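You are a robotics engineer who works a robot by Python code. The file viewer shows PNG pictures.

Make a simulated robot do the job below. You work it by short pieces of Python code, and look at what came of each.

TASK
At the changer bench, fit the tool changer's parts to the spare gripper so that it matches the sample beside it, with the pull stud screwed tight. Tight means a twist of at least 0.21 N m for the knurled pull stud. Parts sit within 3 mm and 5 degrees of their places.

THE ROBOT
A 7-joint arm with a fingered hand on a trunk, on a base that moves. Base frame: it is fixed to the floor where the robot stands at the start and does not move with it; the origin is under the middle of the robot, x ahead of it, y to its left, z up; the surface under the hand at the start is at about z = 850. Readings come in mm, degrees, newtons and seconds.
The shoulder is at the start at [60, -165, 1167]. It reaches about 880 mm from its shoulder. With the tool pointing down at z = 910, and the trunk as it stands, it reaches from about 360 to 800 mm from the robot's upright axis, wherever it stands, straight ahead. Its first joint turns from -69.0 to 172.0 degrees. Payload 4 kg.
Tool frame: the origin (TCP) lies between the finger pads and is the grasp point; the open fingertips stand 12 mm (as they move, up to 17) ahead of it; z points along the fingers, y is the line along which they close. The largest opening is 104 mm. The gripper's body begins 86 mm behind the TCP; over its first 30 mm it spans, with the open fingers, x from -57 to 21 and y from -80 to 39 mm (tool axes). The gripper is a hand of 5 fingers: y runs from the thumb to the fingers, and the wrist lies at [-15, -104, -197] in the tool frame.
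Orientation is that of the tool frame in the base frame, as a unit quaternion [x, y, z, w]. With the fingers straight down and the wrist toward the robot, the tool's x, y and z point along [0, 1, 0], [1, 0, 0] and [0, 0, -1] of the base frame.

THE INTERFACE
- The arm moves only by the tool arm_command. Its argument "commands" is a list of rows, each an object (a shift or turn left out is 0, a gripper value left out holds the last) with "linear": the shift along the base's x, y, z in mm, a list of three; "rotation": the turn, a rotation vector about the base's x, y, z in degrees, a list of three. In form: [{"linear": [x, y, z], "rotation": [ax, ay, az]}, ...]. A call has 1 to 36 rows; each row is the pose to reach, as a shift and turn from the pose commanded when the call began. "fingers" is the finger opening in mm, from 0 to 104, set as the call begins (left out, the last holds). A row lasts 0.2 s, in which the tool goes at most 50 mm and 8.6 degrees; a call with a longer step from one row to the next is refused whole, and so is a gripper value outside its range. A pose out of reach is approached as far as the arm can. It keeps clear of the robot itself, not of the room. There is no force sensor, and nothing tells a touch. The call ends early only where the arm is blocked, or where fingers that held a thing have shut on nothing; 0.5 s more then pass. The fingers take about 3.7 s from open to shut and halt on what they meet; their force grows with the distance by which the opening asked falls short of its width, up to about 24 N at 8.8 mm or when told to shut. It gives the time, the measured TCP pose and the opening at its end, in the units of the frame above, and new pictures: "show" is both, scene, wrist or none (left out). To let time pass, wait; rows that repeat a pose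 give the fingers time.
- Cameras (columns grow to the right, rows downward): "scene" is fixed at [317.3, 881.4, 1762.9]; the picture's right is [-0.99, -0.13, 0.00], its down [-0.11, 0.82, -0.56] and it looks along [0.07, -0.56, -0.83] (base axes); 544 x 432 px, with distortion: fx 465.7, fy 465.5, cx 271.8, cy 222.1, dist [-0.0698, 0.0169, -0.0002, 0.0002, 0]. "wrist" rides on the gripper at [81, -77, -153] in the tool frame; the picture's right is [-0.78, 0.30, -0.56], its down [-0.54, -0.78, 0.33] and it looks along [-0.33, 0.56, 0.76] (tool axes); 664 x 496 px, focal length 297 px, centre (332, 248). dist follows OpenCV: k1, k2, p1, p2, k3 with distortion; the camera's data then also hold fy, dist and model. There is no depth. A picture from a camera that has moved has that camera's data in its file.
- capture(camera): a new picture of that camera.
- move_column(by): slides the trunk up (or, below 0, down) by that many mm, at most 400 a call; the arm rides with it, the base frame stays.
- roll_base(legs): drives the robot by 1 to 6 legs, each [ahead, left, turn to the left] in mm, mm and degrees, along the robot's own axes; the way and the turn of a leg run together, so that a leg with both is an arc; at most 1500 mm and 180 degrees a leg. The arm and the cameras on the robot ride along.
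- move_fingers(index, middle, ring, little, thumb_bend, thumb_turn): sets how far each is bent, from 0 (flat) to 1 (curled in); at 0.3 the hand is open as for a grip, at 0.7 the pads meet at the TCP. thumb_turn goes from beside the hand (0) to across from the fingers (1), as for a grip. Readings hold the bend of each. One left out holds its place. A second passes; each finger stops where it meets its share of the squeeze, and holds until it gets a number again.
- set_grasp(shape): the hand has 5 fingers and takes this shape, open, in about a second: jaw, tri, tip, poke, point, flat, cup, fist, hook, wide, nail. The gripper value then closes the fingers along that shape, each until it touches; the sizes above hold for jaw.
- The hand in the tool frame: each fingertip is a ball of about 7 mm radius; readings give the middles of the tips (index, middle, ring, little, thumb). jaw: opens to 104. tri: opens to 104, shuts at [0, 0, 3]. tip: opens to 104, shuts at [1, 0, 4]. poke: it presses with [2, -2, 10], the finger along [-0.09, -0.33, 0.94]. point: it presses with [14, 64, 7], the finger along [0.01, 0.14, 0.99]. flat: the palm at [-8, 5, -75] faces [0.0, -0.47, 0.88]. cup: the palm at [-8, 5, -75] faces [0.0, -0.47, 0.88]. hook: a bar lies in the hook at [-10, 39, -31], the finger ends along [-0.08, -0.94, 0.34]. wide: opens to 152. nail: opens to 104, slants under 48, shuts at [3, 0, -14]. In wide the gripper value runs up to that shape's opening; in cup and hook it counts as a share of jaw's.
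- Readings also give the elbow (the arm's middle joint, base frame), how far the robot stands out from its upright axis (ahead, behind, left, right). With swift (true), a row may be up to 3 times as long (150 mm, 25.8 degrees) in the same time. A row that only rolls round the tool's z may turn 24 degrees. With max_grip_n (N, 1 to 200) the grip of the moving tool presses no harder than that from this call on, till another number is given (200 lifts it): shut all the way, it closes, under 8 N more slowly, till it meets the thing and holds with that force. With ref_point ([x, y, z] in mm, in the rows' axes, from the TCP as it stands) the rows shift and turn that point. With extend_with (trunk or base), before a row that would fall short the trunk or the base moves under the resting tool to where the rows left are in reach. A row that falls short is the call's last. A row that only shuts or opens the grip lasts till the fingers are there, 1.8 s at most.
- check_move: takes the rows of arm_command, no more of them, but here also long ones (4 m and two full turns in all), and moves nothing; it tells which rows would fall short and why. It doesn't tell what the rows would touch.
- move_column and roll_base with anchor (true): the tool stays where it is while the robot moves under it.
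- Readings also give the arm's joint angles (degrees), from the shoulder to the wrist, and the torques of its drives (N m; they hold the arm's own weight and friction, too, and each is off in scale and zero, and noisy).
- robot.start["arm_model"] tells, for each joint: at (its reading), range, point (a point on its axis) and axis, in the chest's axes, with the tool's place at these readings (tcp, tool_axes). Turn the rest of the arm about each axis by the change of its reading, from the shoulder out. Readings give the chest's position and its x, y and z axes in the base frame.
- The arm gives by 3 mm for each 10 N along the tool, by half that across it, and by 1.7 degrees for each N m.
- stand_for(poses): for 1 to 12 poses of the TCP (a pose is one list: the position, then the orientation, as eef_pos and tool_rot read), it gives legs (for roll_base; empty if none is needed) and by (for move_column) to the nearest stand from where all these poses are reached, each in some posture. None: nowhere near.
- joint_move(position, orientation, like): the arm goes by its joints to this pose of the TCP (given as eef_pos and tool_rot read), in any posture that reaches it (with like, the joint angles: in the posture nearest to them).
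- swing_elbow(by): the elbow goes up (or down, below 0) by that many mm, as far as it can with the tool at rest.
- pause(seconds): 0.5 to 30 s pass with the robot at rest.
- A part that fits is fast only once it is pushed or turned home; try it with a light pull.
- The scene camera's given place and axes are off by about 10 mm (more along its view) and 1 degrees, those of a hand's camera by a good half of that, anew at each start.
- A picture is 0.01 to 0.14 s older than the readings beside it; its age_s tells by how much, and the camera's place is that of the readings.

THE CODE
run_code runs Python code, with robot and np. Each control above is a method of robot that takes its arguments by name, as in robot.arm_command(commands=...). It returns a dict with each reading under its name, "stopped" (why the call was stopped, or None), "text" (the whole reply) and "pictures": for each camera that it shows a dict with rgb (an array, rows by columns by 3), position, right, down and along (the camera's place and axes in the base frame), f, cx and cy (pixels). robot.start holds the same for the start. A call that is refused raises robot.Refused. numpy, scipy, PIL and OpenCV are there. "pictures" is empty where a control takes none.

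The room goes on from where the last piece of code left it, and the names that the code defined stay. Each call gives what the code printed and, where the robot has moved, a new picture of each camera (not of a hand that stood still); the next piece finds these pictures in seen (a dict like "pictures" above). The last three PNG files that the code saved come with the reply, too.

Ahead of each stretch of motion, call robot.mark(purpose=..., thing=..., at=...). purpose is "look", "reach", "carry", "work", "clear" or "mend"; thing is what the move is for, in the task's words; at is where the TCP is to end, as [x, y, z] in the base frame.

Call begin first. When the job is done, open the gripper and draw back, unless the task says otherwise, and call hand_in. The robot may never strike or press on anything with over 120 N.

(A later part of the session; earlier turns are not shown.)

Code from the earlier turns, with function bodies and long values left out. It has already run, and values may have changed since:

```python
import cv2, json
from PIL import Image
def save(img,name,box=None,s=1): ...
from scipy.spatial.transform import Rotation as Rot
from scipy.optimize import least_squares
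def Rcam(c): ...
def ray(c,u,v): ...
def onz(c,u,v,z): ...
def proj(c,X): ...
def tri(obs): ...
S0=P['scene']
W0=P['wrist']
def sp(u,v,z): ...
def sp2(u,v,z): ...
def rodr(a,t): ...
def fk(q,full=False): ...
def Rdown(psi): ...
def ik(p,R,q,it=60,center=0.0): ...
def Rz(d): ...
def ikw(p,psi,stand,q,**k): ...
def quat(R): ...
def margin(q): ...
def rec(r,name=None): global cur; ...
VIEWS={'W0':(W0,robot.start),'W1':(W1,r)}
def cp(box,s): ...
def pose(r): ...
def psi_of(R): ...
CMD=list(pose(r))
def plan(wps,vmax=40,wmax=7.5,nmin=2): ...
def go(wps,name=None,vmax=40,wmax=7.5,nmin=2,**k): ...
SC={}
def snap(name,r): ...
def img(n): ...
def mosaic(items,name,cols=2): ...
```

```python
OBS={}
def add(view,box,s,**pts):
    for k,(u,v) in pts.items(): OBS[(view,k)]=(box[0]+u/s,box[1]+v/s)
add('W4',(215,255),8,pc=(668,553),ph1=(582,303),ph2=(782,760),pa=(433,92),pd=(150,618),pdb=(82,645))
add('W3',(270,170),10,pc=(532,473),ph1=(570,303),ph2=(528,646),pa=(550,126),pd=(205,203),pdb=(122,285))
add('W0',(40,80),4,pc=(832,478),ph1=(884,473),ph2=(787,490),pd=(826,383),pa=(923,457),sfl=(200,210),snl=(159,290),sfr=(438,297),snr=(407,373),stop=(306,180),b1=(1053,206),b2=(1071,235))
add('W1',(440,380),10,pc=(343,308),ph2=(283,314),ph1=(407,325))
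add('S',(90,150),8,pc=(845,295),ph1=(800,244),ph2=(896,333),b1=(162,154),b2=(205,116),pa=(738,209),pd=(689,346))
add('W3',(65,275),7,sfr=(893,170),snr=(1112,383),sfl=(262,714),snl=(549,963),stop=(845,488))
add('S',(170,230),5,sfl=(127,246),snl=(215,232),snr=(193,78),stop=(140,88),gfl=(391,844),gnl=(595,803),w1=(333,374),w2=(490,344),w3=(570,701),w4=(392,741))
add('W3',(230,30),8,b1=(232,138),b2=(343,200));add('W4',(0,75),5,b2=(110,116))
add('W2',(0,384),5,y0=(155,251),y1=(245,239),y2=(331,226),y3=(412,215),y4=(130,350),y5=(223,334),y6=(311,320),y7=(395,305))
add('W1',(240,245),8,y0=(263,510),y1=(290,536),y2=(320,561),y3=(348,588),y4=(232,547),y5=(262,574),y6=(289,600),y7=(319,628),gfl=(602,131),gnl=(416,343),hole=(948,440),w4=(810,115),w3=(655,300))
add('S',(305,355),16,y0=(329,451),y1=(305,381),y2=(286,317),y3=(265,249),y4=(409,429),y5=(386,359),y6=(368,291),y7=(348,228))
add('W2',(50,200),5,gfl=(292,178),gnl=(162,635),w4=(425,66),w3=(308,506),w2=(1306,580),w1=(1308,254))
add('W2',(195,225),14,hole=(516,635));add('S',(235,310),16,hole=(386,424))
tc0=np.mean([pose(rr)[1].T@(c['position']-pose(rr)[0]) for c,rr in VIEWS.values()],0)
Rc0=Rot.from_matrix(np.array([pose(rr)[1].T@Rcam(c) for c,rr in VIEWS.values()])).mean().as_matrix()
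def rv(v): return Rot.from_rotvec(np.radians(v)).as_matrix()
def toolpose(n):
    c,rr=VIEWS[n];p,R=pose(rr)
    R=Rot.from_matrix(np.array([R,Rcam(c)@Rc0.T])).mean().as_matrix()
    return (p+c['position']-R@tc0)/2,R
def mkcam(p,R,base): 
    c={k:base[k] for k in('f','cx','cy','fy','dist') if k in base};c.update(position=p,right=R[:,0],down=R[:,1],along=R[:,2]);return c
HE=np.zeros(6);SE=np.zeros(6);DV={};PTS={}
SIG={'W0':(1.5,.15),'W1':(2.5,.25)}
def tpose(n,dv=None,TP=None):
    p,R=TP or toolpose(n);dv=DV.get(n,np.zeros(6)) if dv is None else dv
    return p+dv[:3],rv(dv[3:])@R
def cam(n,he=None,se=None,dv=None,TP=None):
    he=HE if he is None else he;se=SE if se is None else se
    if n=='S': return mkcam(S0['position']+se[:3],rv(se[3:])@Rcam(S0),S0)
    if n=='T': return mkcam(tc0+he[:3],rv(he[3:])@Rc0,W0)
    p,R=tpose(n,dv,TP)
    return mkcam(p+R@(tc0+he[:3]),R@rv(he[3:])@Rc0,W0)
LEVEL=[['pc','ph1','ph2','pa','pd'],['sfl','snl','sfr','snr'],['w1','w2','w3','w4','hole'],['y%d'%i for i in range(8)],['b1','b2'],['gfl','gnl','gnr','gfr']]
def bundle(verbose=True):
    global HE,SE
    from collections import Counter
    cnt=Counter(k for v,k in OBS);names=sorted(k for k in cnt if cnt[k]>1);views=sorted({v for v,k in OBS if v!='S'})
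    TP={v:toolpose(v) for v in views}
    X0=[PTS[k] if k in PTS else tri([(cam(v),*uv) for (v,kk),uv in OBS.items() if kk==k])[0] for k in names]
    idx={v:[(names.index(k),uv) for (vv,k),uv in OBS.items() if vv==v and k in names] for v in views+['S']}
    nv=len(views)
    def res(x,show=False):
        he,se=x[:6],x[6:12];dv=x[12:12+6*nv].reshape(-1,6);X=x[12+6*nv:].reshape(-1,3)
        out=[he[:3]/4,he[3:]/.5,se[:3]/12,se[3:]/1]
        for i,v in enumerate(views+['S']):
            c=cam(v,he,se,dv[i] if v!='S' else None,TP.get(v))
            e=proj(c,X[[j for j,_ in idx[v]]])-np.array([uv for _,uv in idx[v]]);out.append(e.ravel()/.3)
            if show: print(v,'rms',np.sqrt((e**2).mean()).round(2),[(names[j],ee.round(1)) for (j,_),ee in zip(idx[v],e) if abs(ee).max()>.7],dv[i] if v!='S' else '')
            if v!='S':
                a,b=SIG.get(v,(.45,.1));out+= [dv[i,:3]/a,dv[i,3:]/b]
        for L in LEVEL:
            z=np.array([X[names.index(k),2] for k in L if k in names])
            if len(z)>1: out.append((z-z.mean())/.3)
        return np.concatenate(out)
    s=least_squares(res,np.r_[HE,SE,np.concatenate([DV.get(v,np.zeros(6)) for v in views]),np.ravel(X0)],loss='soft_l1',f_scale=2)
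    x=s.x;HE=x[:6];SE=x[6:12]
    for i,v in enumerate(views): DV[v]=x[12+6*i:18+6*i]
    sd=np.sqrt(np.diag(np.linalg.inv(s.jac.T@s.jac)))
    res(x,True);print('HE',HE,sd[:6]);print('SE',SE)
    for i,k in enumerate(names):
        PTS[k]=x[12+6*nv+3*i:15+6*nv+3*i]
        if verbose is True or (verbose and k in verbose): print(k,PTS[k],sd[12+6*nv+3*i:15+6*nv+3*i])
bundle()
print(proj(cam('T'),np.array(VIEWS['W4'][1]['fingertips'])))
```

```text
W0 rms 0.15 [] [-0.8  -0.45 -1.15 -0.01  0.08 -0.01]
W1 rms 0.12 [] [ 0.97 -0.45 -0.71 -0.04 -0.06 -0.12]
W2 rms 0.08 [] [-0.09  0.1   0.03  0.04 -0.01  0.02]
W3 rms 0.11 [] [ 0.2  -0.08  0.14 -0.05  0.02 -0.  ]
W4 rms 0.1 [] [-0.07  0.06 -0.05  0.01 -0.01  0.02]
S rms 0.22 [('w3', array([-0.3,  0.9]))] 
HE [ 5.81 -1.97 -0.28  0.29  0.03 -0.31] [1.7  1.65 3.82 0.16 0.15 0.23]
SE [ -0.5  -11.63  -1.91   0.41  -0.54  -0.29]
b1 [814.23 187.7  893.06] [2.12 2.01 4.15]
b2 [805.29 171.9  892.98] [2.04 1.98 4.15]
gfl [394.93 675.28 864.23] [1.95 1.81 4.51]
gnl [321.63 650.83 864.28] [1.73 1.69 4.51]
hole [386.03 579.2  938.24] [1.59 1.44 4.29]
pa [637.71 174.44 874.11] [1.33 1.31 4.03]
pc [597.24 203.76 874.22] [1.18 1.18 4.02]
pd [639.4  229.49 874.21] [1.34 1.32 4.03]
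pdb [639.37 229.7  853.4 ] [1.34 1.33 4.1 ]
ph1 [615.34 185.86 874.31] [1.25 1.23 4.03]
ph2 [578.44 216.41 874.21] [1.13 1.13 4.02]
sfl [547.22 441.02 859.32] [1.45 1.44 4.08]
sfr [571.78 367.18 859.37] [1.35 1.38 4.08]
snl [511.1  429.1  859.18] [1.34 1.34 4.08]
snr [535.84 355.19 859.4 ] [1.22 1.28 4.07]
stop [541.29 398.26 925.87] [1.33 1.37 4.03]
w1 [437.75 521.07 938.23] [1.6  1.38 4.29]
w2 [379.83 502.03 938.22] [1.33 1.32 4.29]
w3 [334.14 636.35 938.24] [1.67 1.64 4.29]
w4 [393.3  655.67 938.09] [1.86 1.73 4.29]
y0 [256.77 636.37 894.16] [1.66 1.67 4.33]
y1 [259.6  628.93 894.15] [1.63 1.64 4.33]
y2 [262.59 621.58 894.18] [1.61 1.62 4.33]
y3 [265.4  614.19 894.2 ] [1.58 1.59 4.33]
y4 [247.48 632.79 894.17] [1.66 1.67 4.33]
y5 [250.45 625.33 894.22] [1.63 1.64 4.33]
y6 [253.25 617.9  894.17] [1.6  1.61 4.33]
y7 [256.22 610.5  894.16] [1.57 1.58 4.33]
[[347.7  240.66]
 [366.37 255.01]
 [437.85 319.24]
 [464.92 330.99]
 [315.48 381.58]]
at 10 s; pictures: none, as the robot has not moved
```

```python
import inspect
TIPS=[(np.array(VIEWS['W3'][1]['fingertips'][0]),(350.8,240.8)),(np.array(VIEWS['W3'][1]['fingertips'][1]),(368.8,253.5))]
def bundle(verbose=True):
    global HE,SE
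    from collections import Counter
    cnt=Counter(k for v,k in OBS);names=sorted(k for k in cnt if cnt[k]>1);views=sorted({v for v,k in OBS if v!='S'})
    TP={v:toolpose(v) for v in views}
    X0=[PTS[k] if k in PTS else tri([(cam(v),*uv) for (v,kk),uv in OBS.items() if kk==k])[0] for k in names]
    idx={v:[(names.index(k),uv) for (vv,k),uv in OBS.items() if vv==v and k in names] for v in views+['S']}
    nv=len(views)
    def res(x,show=False):
        he,se=x[:6],x[6:12];dv=x[12:12+6*nv].reshape(-1,6);X=x[12+6*nv:].reshape(-1,3)
        out=[he[:3]/5,he[3:]/.5,se[:3]/12,se[3:]/1]
        out.append((proj(cam('T',he),np.array([t for t,_ in TIPS]))-np.array([u for _,u in TIPS])).ravel()/.8)
        for i,v in enumerate(views+['S']):
            c=cam(v,he,se,dv[i] if v!='S' else None,TP.get(v))
            e=proj(c,X[[j for j,_ in idx[v]]])-np.array([uv for _,uv in idx[v]]);out.append(e.ravel()/(.2 if v!='S' else .25))
            if show: print(v,'rms',np.sqrt((e**2).mean()).round(2),[(names[j],ee.round(1)) for (j,_),ee in zip(idx[v],e) if abs(ee).max()>.7],dv[i] if v!='S' else '')
            if v!='S':
                a,b=SIG.get(v,(.4,.08));out+= [dv[i,:3]/a,dv[i,3:]/b]
        for L in LEVEL:
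            z=np.array([X[names.index(k),2] for k in L if k in names])
            if len(z)>1: out.append((z-z.mean())/.3)
        return np.concatenate(out)
    s=least_squares(res,np.r_[HE,SE,np.concatenate([DV.get(v,np.zeros(6)) for v in views]),np.ravel(X0)],loss='soft_l1',f_scale=2)
    x=s.x;HE=x[:6];SE=x[6:12]
    for i,v in enumerate(views): DV[v]=x[12+6*i:18+6*i]
    sd=np.sqrt(np.diag(np.linalg.inv(s.jac.T@s.jac)))
    res(x,True);print('HE',HE,sd[:6]);print('SE',SE)
    for i,k in enumerate(names):
        PTS[k]=x[12+6*nv+3*i:15+6*nv+3*i]
        if verbose is True or (verbose and k in verbose): print(k,PTS[k],sd[12+6*nv+3*i:15+6*nv+3*i])
bundle(['pc','pa','pd','pdb','ph1','ph2','hole','stop','y0','b1'])
def overlay(I,c,polys,box,s,name,dots=None):
    x0,y0,x1,y1=box;im=cv2.resize(I[y0:y1,x0:x1],None,fx=s,fy=s,interpolation=cv2.INTER_CUBIC).copy()
    for P_,col in polys:
        uv=((proj(c,P_)-[x0,y0])*s-.5)*16
        cv2.polylines(im,[uv.round().astype(np.int32)],False,col,1,cv2.LINE_AA,4)
    Image.fromarray(im).save(name)
def circ(c,r,n=(0,0,1),N=40):
    n=np.array(n,float);n/=np.linalg.norm(n);a=np.cross(n,[0,1,0.]) if abs(n[1])<.9 else np.cross(n,[1,0,0.]);a/=np.linalg.norm(a);b=np.cross(n,a);t=np.linspace(0,2*np.pi,N+1)
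    return np.array(c)+r*(np.outer(np.cos(t),a)+np.outer(np.sin(t),b))
cT=cam('T')
overlay(img('W4'),cT,[(circ(t,7,np.array(t)-cT['position']),(0,255,0)) for t in VIEWS['W4'][1]['fingertips']],(280,190,420,410),6,'w1.png')
d=PTS['pd']-PTS['pa'];print(np.degrees(np.arctan2(d[1],d[0])),np.linalg.norm(d))
d=PTS['ph1']-PTS['ph2'];print(np.degrees(np.arctan2(d[1],d[0])),np.linalg.norm(d))
d=PTS['w4']+PTS['w3']-PTS['w1']-PTS['w2'];print(np.degrees(np.arctan2(d[1],d[0])),np.linalg.norm(d)/2)
pb=onz(cam('W4'),215+1075/8,255+498/8,PTS['pc'][2]);d=PTS['pa']-pb;print(np.degrees(np.arctan2(d[1],d[0])),np.linalg.norm(d))
```

```text
W0 rms 0.14 [] [-0.68 -0.95 -0.97  0.    0.07 -0.03]
W1 rms 0.11 [] [ 1.24  0.08 -1.24 -0.07 -0.08 -0.14]
W2 rms 0.06 [] [-0.08  0.11  0.06  0.04 -0.01  0.01]
W3 rms 0.11 [] [ 0.21 -0.16  0.14 -0.05  0.03  0.  ]
W4 rms 0.09 [] [-0.1   0.12 -0.09  0.01 -0.02  0.02]
S rms 0.23 [('w3', array([-0.3,  1. ]))] 
HE [ 6.61 -2.25  1.96  0.27  0.01 -0.32] [0.83 1.47 1.41 0.14 0.13 0.2 ]
SE [ -0.6  -10.56  -2.88   0.42  -0.54  -0.27]
b1 [815.23 187.76 890.38] [1.32 1.74 1.51]
hole [386.12 579.9  935.46] [1.27 0.99 1.7 ]
pa [638.34 174.47 871.38] [0.78 1.13 1.21]
pc [597.78 203.89 871.56] [0.66 1.04 1.19]
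pd [640.01 229.69 871.51] [0.72 1.18 1.2 ]
pdb [639.99 229.89 850.72] [0.73 1.18 1.25]
ph1 [615.93 185.98 871.7 ] [0.72 1.07 1.2 ]
ph2 [578.94 216.56 871.54] [0.62 1.   1.18]
stop [541.72 398.72 923.37] [0.7  1.2  1.34]
y0 [256.59 637.15 891.66] [1.47 1.02 1.68]
88.26854793610651 55.23588979030719
-39.58832764450544 47.99713482653283
108.54464236082595 142.25142161462668
-1.880471795077299 83.29532649137235
at 10 s; pictures: w1.png
```

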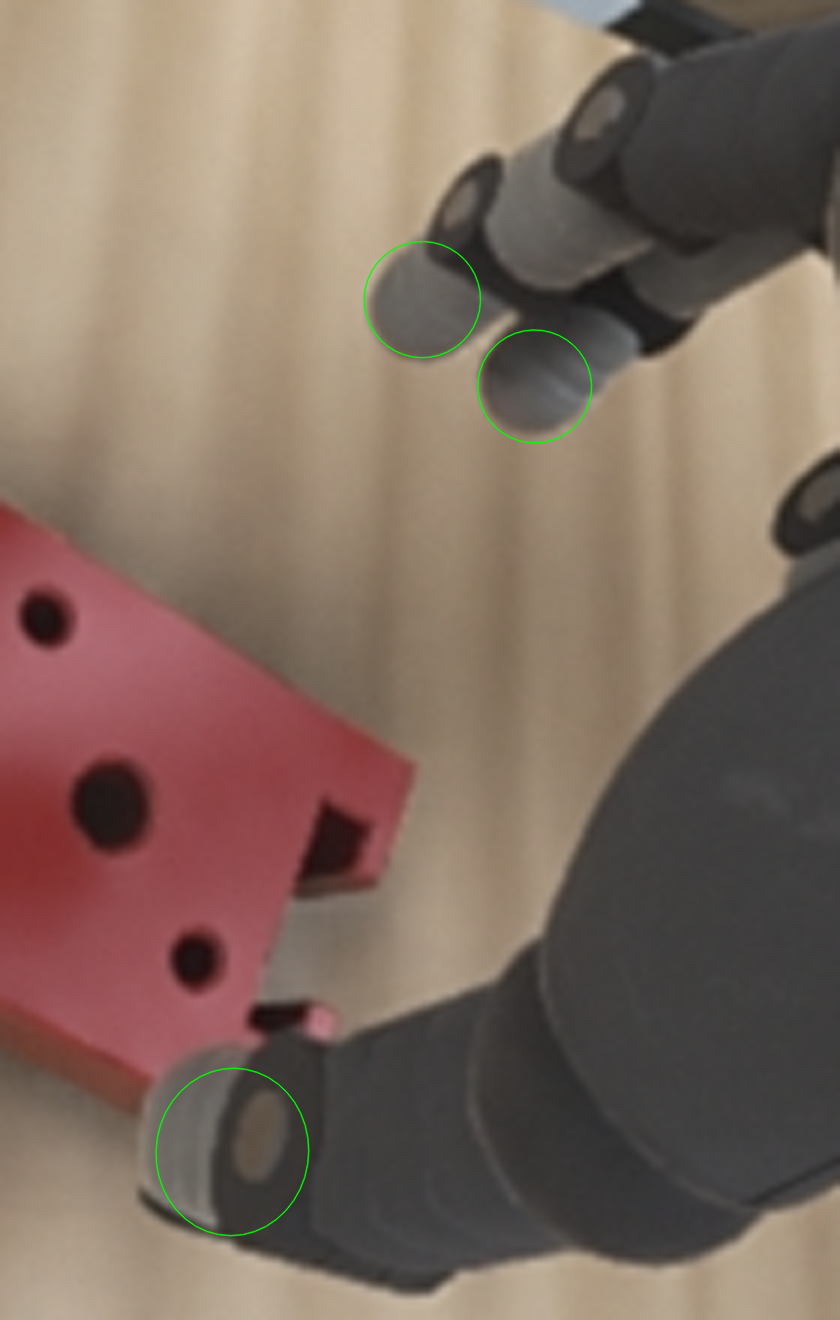

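```python
r=go([((598.2,203.7,895),Rdown(-91.8)),((598.2,203.7,866),Rdown(-91.8))],'W5',vmax=25)
overlay(img('W5'),cam('W5'),[(circ(PTS[k],3),(0,255,0)) for k in('pc','ph1','ph2')],(240,190,440,410),5,'w1.png')
```

```text
{'stopped': None, 'time': 11.2, 'eef_pos': [598.4, 203.2, 865.5], 'tool_rot': [1.0, -0.016, -0.001, 0.0], 'opening': 79.0, 'joint angles': [103.0, 61.2, -126.6, 85.3, -100.4, 97.6, -29.9], 'robot x, y, heading': [-51.6, 315.3, 35.3]}
  rows 5 err [ 0.2 -0.5 -0.5] [ 0.    0.11 -0.03]
at 11 s; pictures: scene, wrist, w1.png
```

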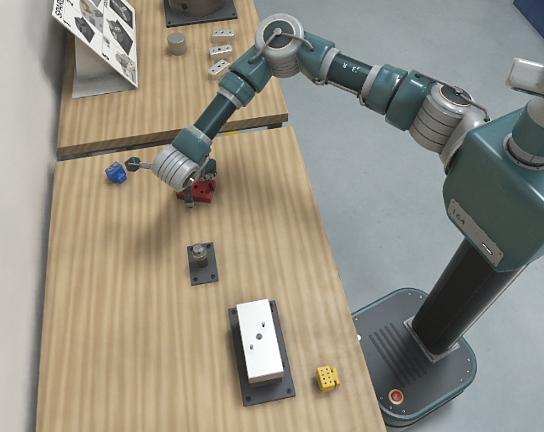

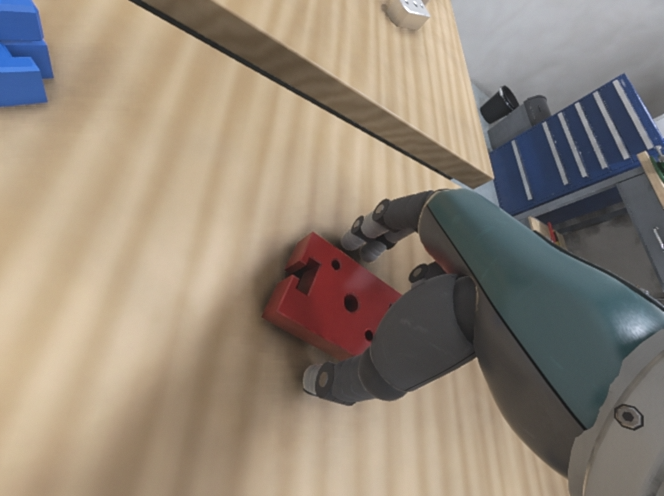

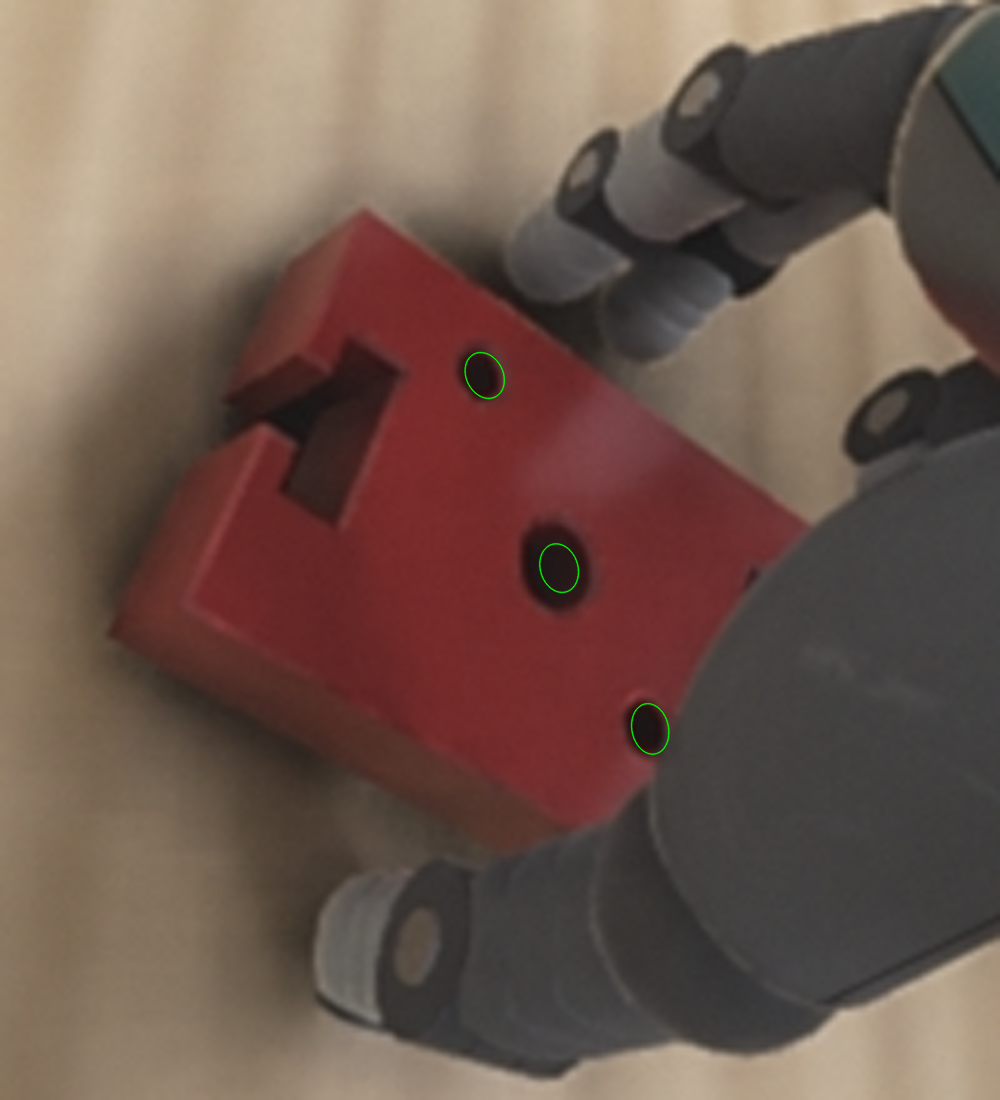

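```python
def grip(w,name=None,**k):
    r=rec(robot.arm_command(commands=[{}],fingers=w,**k));print(r['fingertips'],r['bend'])
    if name: snap(name,r)
    return r
r=grip(0,'W6',max_grip_n=18)
robot.mark(purpose='carry',thing='red adapter plate onto the spare gripper',at=[386,580,951])
r=go([((598.2,203.7,915),Rdown(-91.8))],'W7',vmax=25);print(r['fingertips'])
mosaic([('W6',(240,210),180,200,4),('W7',(240,210),180,200,4)],'w1.png')
```

```text
{'stopped': None, 'time': 13.3, 'eef_pos': [598.7, 203.1, 865.5], 'tool_rot': [1.0, -0.015, -0.001, 0.0], 'opening': 48.4, 'joint angles': [103.0, 61.2, -126.6, 85.3, -100.4, 97.5, -30.0], 'robot x, y, heading': [-51.6, 315.3, 35.3]}
[[8.8, 30.9, 3.9], [-8.0, 31.2, 3.6], [-24.3, -6.9, -59.9], [-35.4, -8.2, -66.3], [0.3, -34.9, 3.3]] [0.52, 0.52, 0.98, 0.99, 0.52, 1.0]
{'stopped': 'stopped in row 4: the held thing left the tool; the commanded pose is now the measured one', 'time': 14.8, 'eef_pos': [597.4, 203.7, 914.2], 'tool_rot': [1.0, -0.016, -0.001, 0.0], 'opening': 22.8, 'joint angles': [108.2, 62.8, -124.7, 87.3, -100.1, 103.9, -31.8], 'robot x, y, heading': [-51.6, 315.3, 35.3]}
time: 14.8
eef_pos: [597.4, 203.7, 914.2]
tool_rot: [1.0, -0.016, -0.001, 0.0]
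opening: 22.8
shape: tri
bend: [0.7, 0.7, 1.0, 1.0, 0.84, 1.0]
fingertips: [[6.5, 10.6, 0.9], [-8.9, 10.6, 0.1], [-25.5, -5.8, -64.8], [-36.4, -4.7, -70.6], [2.2, -2.9, -3.7]]
joint angles: [108.2, 62.8, -124.7, 87.3, -100.1, 103.9, -31.8]
joint torques: [11.94, -2.95, 4.33, -1.15, -0.58, 0.53, -0.41]
elbow: [391.8, 70.5, 1205.3]
joints allow a turn about the tool's z of: [220.0, -120.0]
trunk travel left (down, up): [-661.0, 249.0]
robot x, y, heading: [-51.6, 315.3, 35.3]
stands out: [581.0, 240.0, 240.0, 536.0]
chest position: [-50.7, 314.3, 1165.0]
chest axes: [[0.8173, 0.5761, -0.0023], [-0.5761, 0.8174, 0.0038], [0.0041, -0.0018, 1.0]]
stopped in row 4: the held thing left the tool; the commanded pose is now the measured one
  rows 4 err [0. 0. 0.] [0. 0. 0.]
[[6.5, 10.6, 0.9], [-8.9, 10.6, 0.1], [-25.5, -5.8, -64.8], [-36.4, -4.7, -70.6], [2.2, -2.9, -3.7]]
at 15 s; pictures: scene, wrist, w1.png
```

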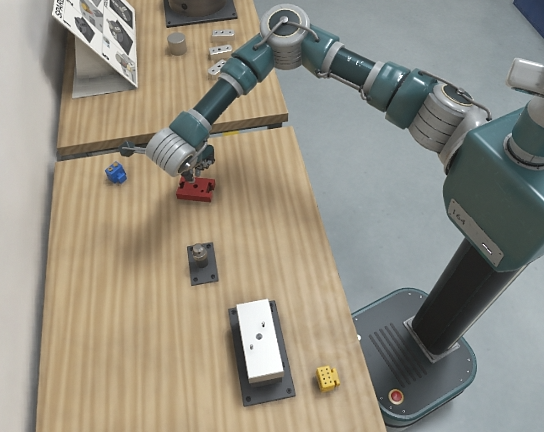

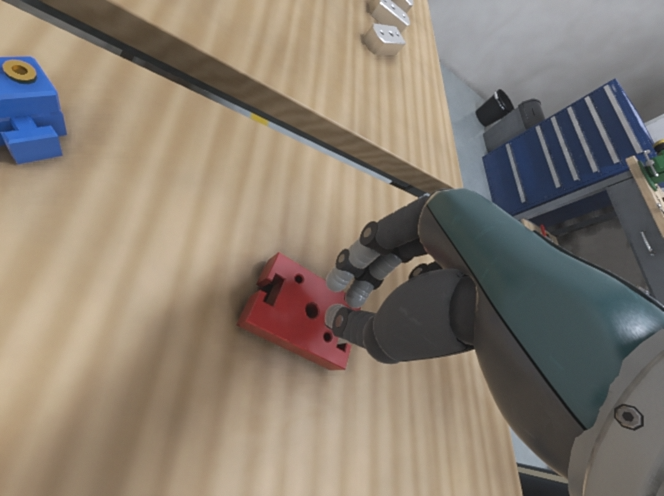

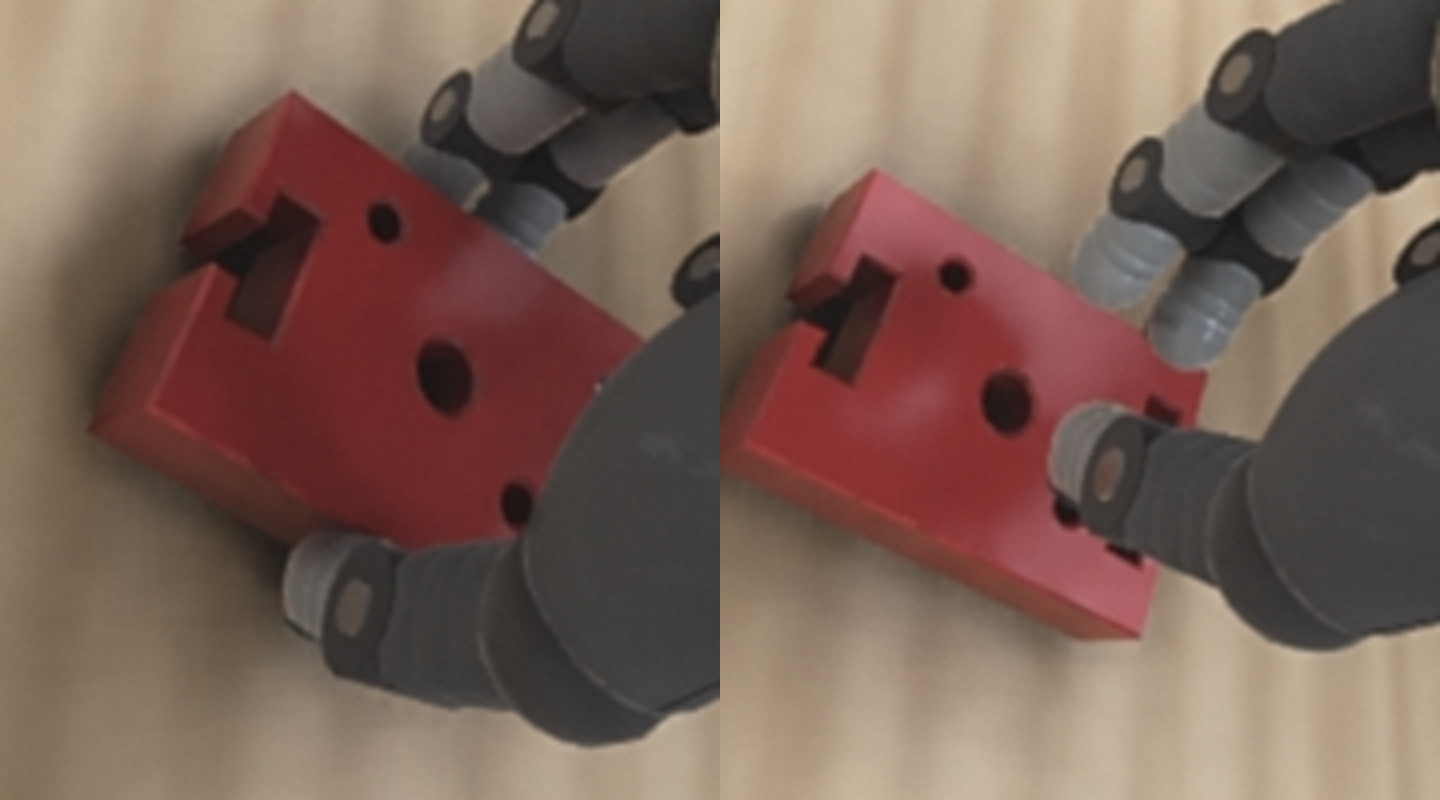

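```python
for n in('W4','W5','W6','W7'): print(n,VIEWS[n][1]['joint torques'],VIEWS[n][1]['time'])
print(VIEWS['W6'][1]['text'])
z=PTS['pc'][2]
for n,off,pp in (('W6',0,dict(pc=(444,377),ph1=(384,222),pa=(293,90),pd=(152,405))),('W7',720,dict(pc=(1007,402),ph1=(956,275),pa=(875,168),pd=(748,445)))):
    for k,(u,v) in pp.items():
        X=onz(cam(n),240+(u-off)/4,210+v/4,z);print(n,k,X,X-PTS[k])
overlay(img('W6'),cT,[(circ(t,7,np.array(t)-cT['position']),(0,255,0)) for t in VIEWS['W6'][1]['fingertips']],(280,200,420,400),6,'w1.png')
mosaic([(SC['W5']['rgb'],(160,140),70,70,10),(SC['W6']['rgb'],(160,140),70,70,10)],'w2.png')
```

```text
W4 [12.14, -2.43, 4.31, -0.96, -0.68, 0.51, -0.48] 9.8
W5 [12.25, -0.96, 4.18, -1.3, -0.67, 0.65, -0.44] 11.2
W6 [12.83, -1.27, 4.17, -1.52, -0.62, 0.67, -0.49] 13.3
W7 [11.94, -2.95, 4.33, -1.15, -0.58, 0.53, -0.41] 14.8
time: 13.3
eef_pos: [598.7, 203.1, 865.5]
tool_rot: [1.0, -0.015, -0.001, 0.0]
opening: 48.4
shape: tri
bend: [0.52, 0.52, 0.98, 0.99, 0.52, 1.0]
fingertips: [[8.8, 30.9, 3.9], [-8.0, 31.2, 3.6], [-24.3, -6.9, -59.9], [-35.4, -8.2, -66.3], [0.3, -34.9, 3.3]]
joint angles: [103.0, 61.2, -126.6, 85.3, -100.4, 97.5, -30.0]
joint torques: [12.83, -1.27, 4.17, -1.52, -0.62, 0.67, -0.49]
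elbow: [401.0, 79.2, 1195.1]
joints allow a turn about the tool's z of: [220.0, -120.0]
trunk travel left (down, up): [-662.0, 248.0]
robot x, y, heading: [-51.6, 315.3, 35.3]
stands out: [581.0, 240.0, 240.0, 531.0]
chest position: [-50.8, 314.4, 1165.0]
chest axes: [[0.8173, 0.5762, -0.0024], [-0.5762, 0.8173, 0.0037], [0.0041, -0.0017, 1.0]]
W6 pc [598.57 204.34 871.56] [0.79 0.45 0.  ]
W6 ph1 [616.76 186.33 871.56] [ 0.83  0.35 -0.14]
W6 pa [639.   174.8  871.56] [0.66 0.33 0.19]
W6 pd [640.44 229.49 871.56] [ 0.42 -0.2   0.05]
W7 pc [599.12 201.91 871.56] [ 1.33 -1.97  0.  ]
W7 ph1 [617.85 184.57 871.56] [ 1.92 -1.4  -0.14]
W7 pa [640.71 173.89 871.56] [ 2.36 -0.59  0.19]
W7 pd [640.2  229.61 871.56] [ 0.19 -0.08  0.05]
at 15 s; pictures: w1.png, w2.png
```

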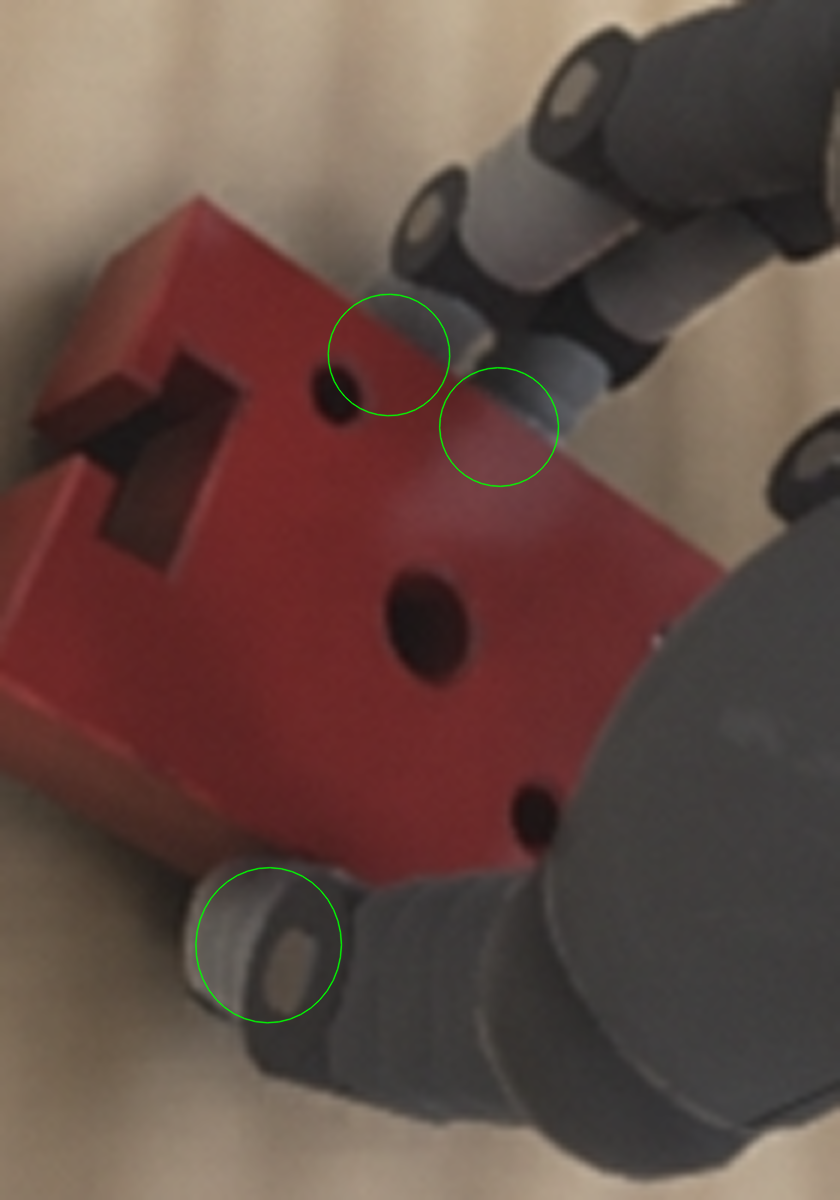

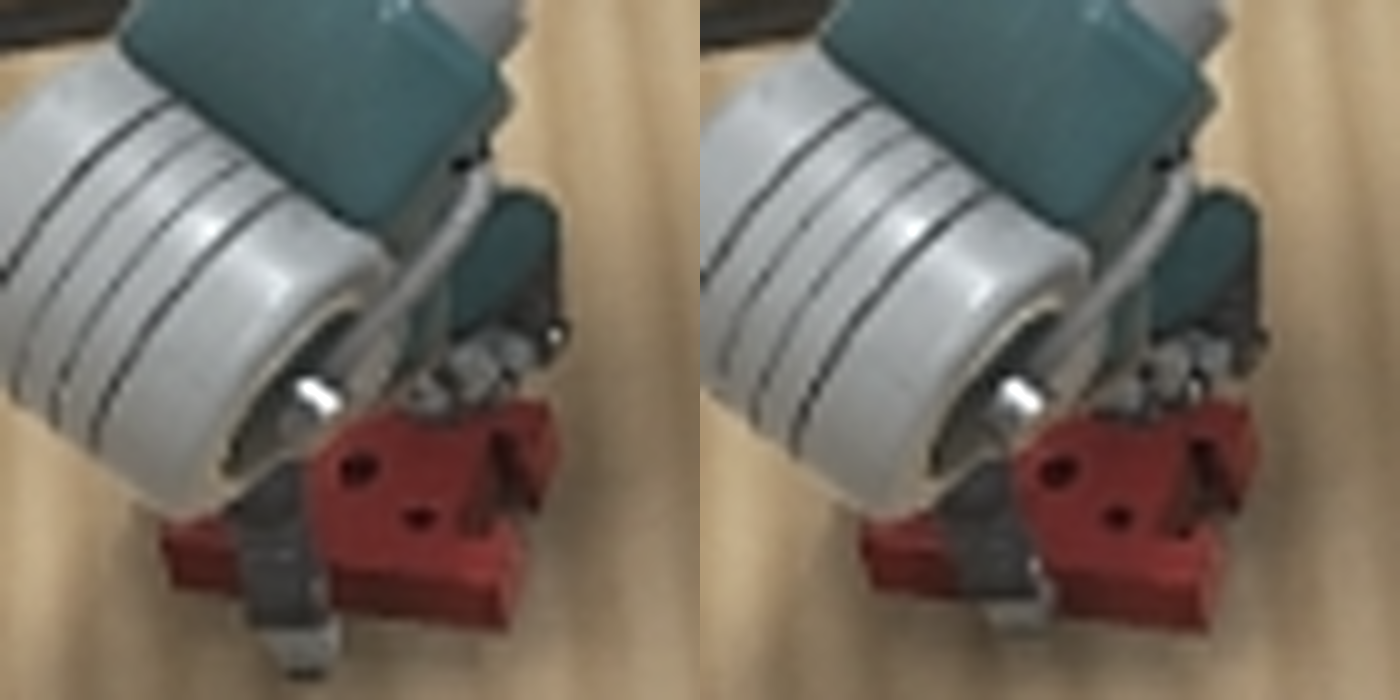

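```python
ims=[]
for n in('W2','W4','W5','W6'):
    p,R=tpose(n);cS=cam('S');tips=[p+R@np.array(t) for t in VIEWS[n][1]['fingertips']]
    u,v=proj(cS,p)[0].astype(int)
    overlay(SC[n]['rgb'],cS,[(circ(t,7,t-cS['position']),(0,255,0)) for t in tips],(u-40,v-28,u+40,v+28),9,'t.png');ims.append(np.array(Image.open('t.png')))
Image.fromarray(np.vstack([np.hstack(ims[:2]),np.hstack(ims[2:])])).save('w1.png')
p,R=tpose('W0');tips=[p+R@np.array(t) for t in VIEWS['W0'][1]['fingertips']]
overlay(S0['rgb'],cS,[(circ(t,7,t-cS['position']),(0,255,0)) for t in tips],(250,0,380,90),9,'t.png')
```

```text
at 15 s; pictures: w1.png, t.png
```

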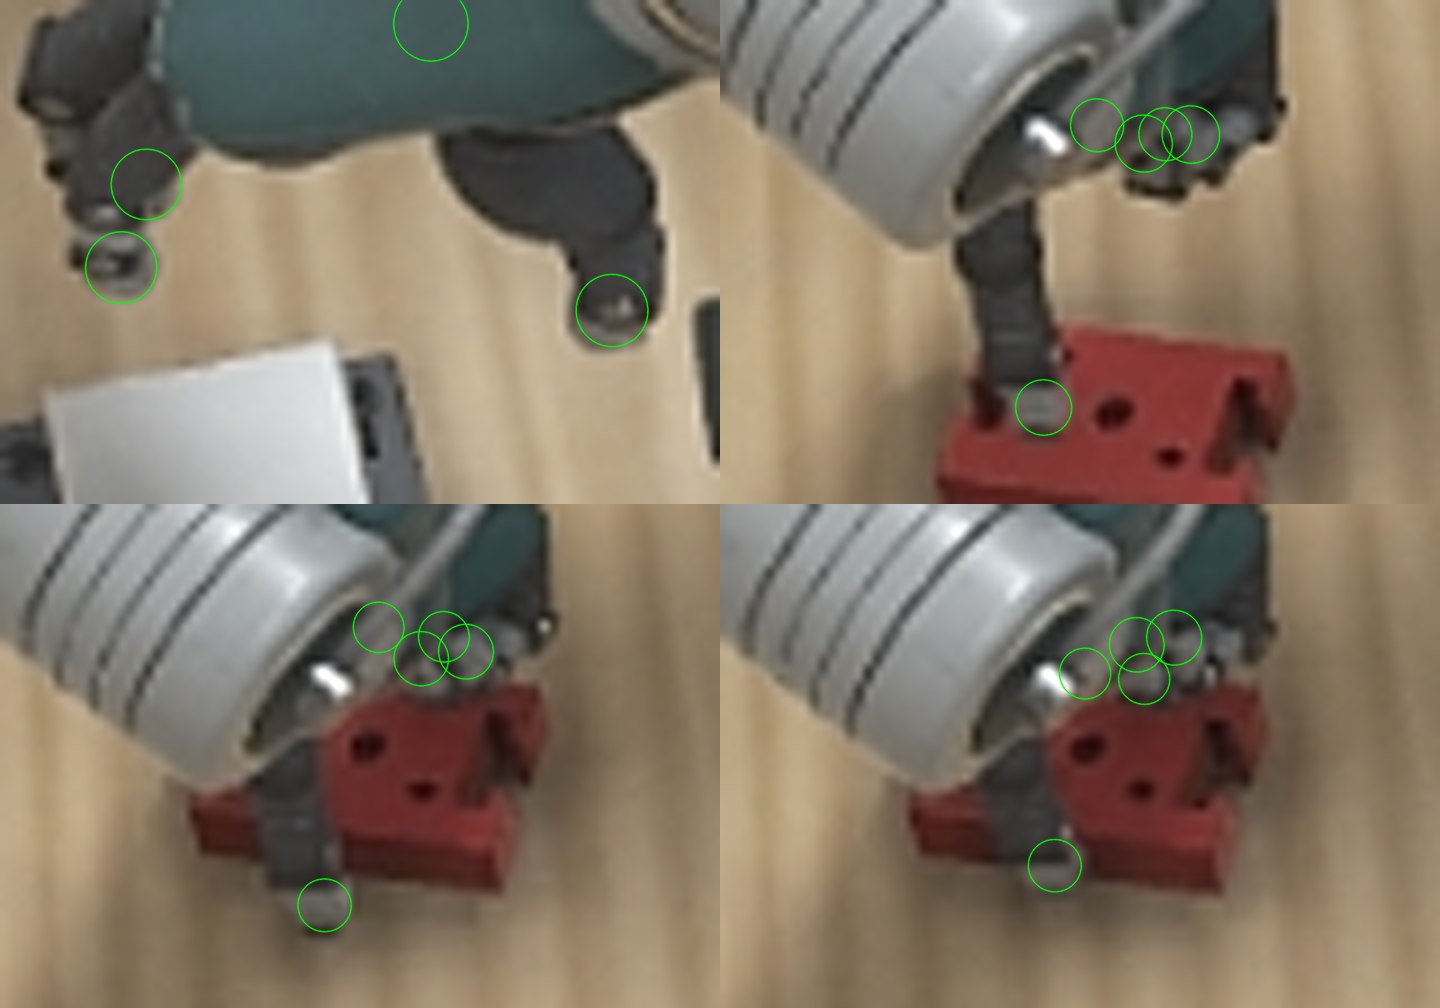

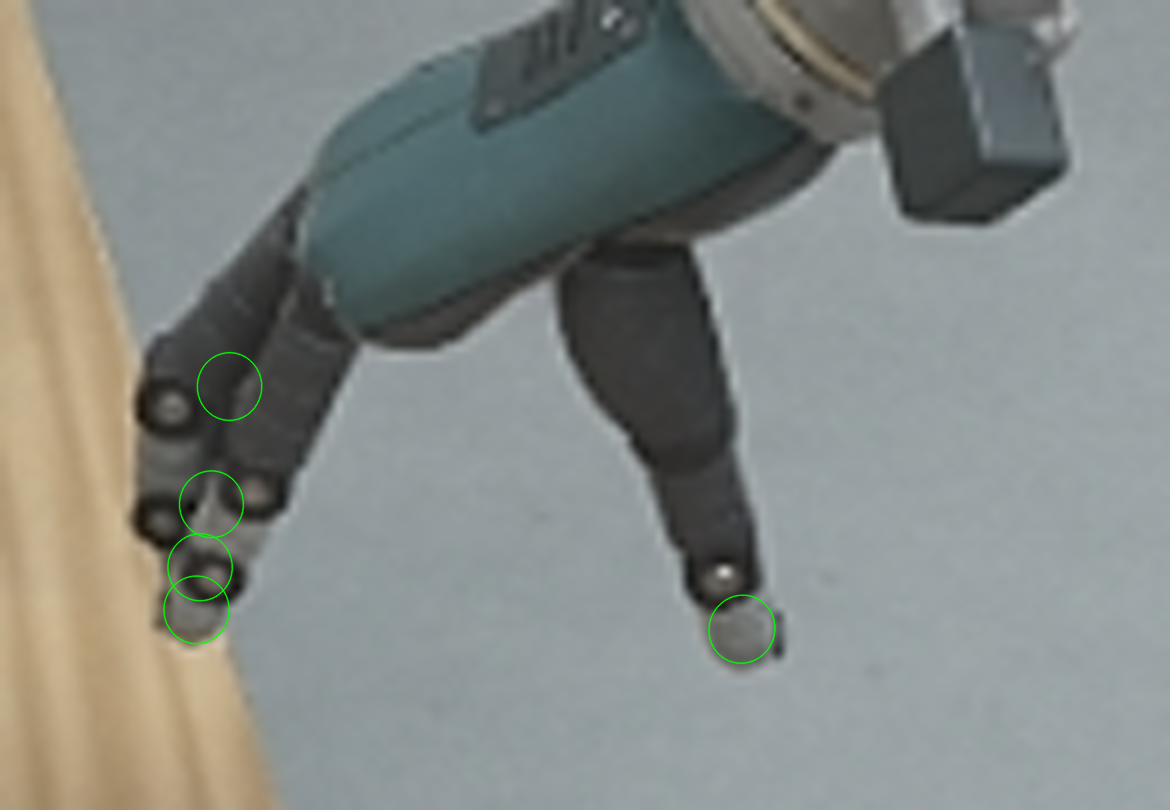

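```python
robot.mark(purpose='mend',thing='red adapter plate (grip anew after the slip)',at=[602,202,864])
r=rec(robot.set_grasp(shape='jaw'))
r=go([((601.5,201.6,890),Rdown(-89.5)),((601.5,201.6,864),Rdown(-89.5))],'W8',vmax=22,fingers=72,max_grip_n=200);print(r['fingertips'],r['bend'],r['joint torques'])
r=grip(49,'W9');print(r['joint torques'])
mosaic([('W8',(240,210),180,200,4),('W9',(240,210),180,200,4)],'w1.png')
```

```text
{'stopped': None, 'time': 16.3, 'eef_pos': [597.2, 203.8, 914.0], 'tool_rot': [1.0, -0.016, -0.001, 0.0], 'opening': 96.9, 'joint angles': [108.2, 62.8, -124.7, 87.3, -100.1, 103.8, -31.8], 'robot x, y, heading': [-51.6, 315.3, 35.3]}
{'stopped': None, 'time': 17.7, 'eef_pos': [601.9, 202.8, 863.2], 'tool_rot': [1.0, 0.004, 0.002, 0.001], 'opening': 73.3, 'joint angles': [102.1, 61.9, -125.5, 86.1, -102.5, 97.1, -31.3], 'robot x, y, heading': [-51.6, 315.3, 35.3]}
  rows 4 err [ 0.4  1.2 -0.8] [-0.11 -0.23 -0.04]
[[6.6, 42.5, 4.1], [-10.9, 43.9, 3.5], [-27.2, 43.7, 0.2], [-42.4, 45.6, -13.1], [0.0, -44.1, 3.5]] [0.42, 0.42, 0.42, 0.43, 0.42, 0.99] [12.54, -0.76, 3.99, -1.56, -0.65, 0.52, -0.53]
{'stopped': None, 'time': 19.0, 'eef_pos': [599.9, 201.4, 861.7], 'tool_rot': [1.0, 0.004, 0.002, 0.001], 'opening': 50.5, 'joint angles': [102.1, 61.9, -125.5, 86.0, -102.5, 97.0, -31.4], 'robot x, y, heading': [-51.6, 315.3, 35.3]}
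[[5.8, 35.2, 4.8], [-10.5, 33.2, 3.9], [-28.2, 32.9, 0.0], [-42.5, 31.3, -12.4], [1.1, -32.3, 2.6]] [0.49, 0.5, 0.5, 0.54, 0.51, 1.0]
[13.05, -1.47, 4.49, -1.55, -0.44, 0.52, -0.47]
at 19 s; pictures: scene, wrist, w1.png
```

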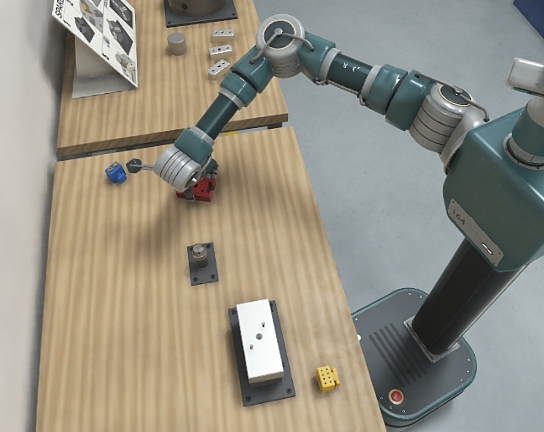

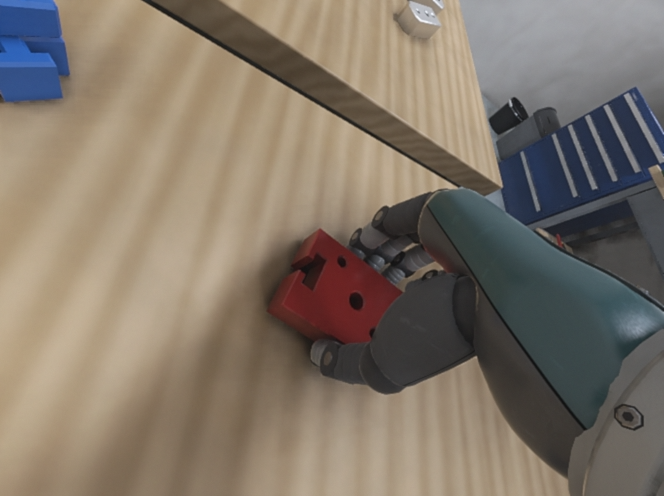

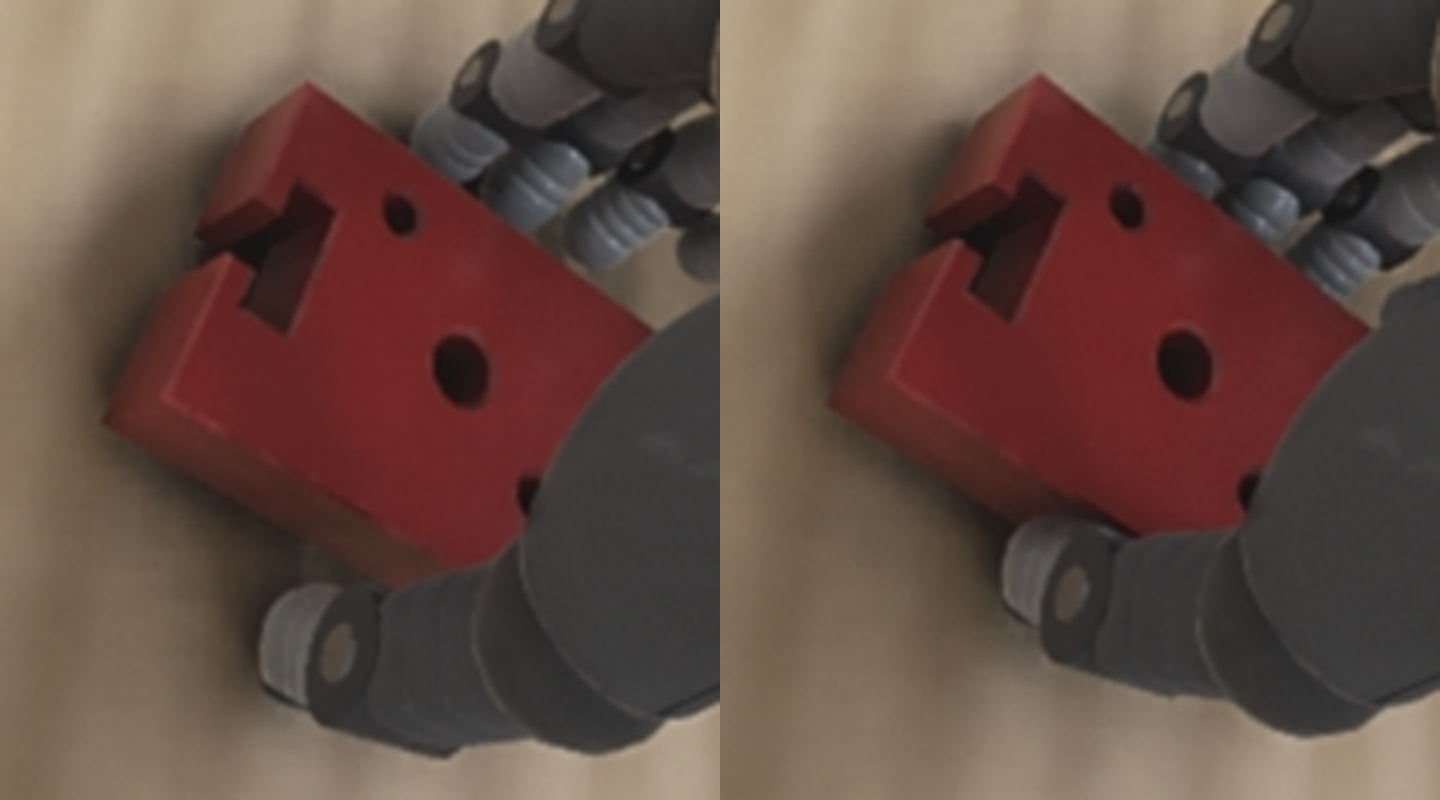

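```python
r=go([(CMD[0]+[0,0,8],CMD[1])],'W10',vmax=3);print(r['fingertips'],r['bend'],r['joint torques'])
mosaic([('W9',(240,210),180,200,4),('W10',(240,210),180,200,4)],'w1.png')
```

```text
{'stopped': None, 'time': 20.5, 'eef_pos': [601.6, 200.9, 872.0], 'tool_rot': [1.0, 0.004, 0.002, 0.001], 'opening': 51.3, 'joint angles': [103.0, 62.2, -125.1, 86.2, -102.5, 98.1, -31.9], 'robot x, y, heading': [-51.6, 315.3, 35.3]}
  rows 5 err [ 0.1 -0.7  0. ] [-0.11 -0.23 -0.04]
[[5.9, 32.9, 4.1], [-10.5, 33.2, 3.9], [-28.2, 32.9, 0.0], [-43.4, 30.2, -11.8], [0.4, -34.0, 2.6]] [0.49, 0.5, 0.5, 0.54, 0.51, 1.0] [12.59, -1.78, 5.05, -1.59, -0.7, 0.81, -0.52]
at 20 s; pictures: scene, wrist, w1.png
```

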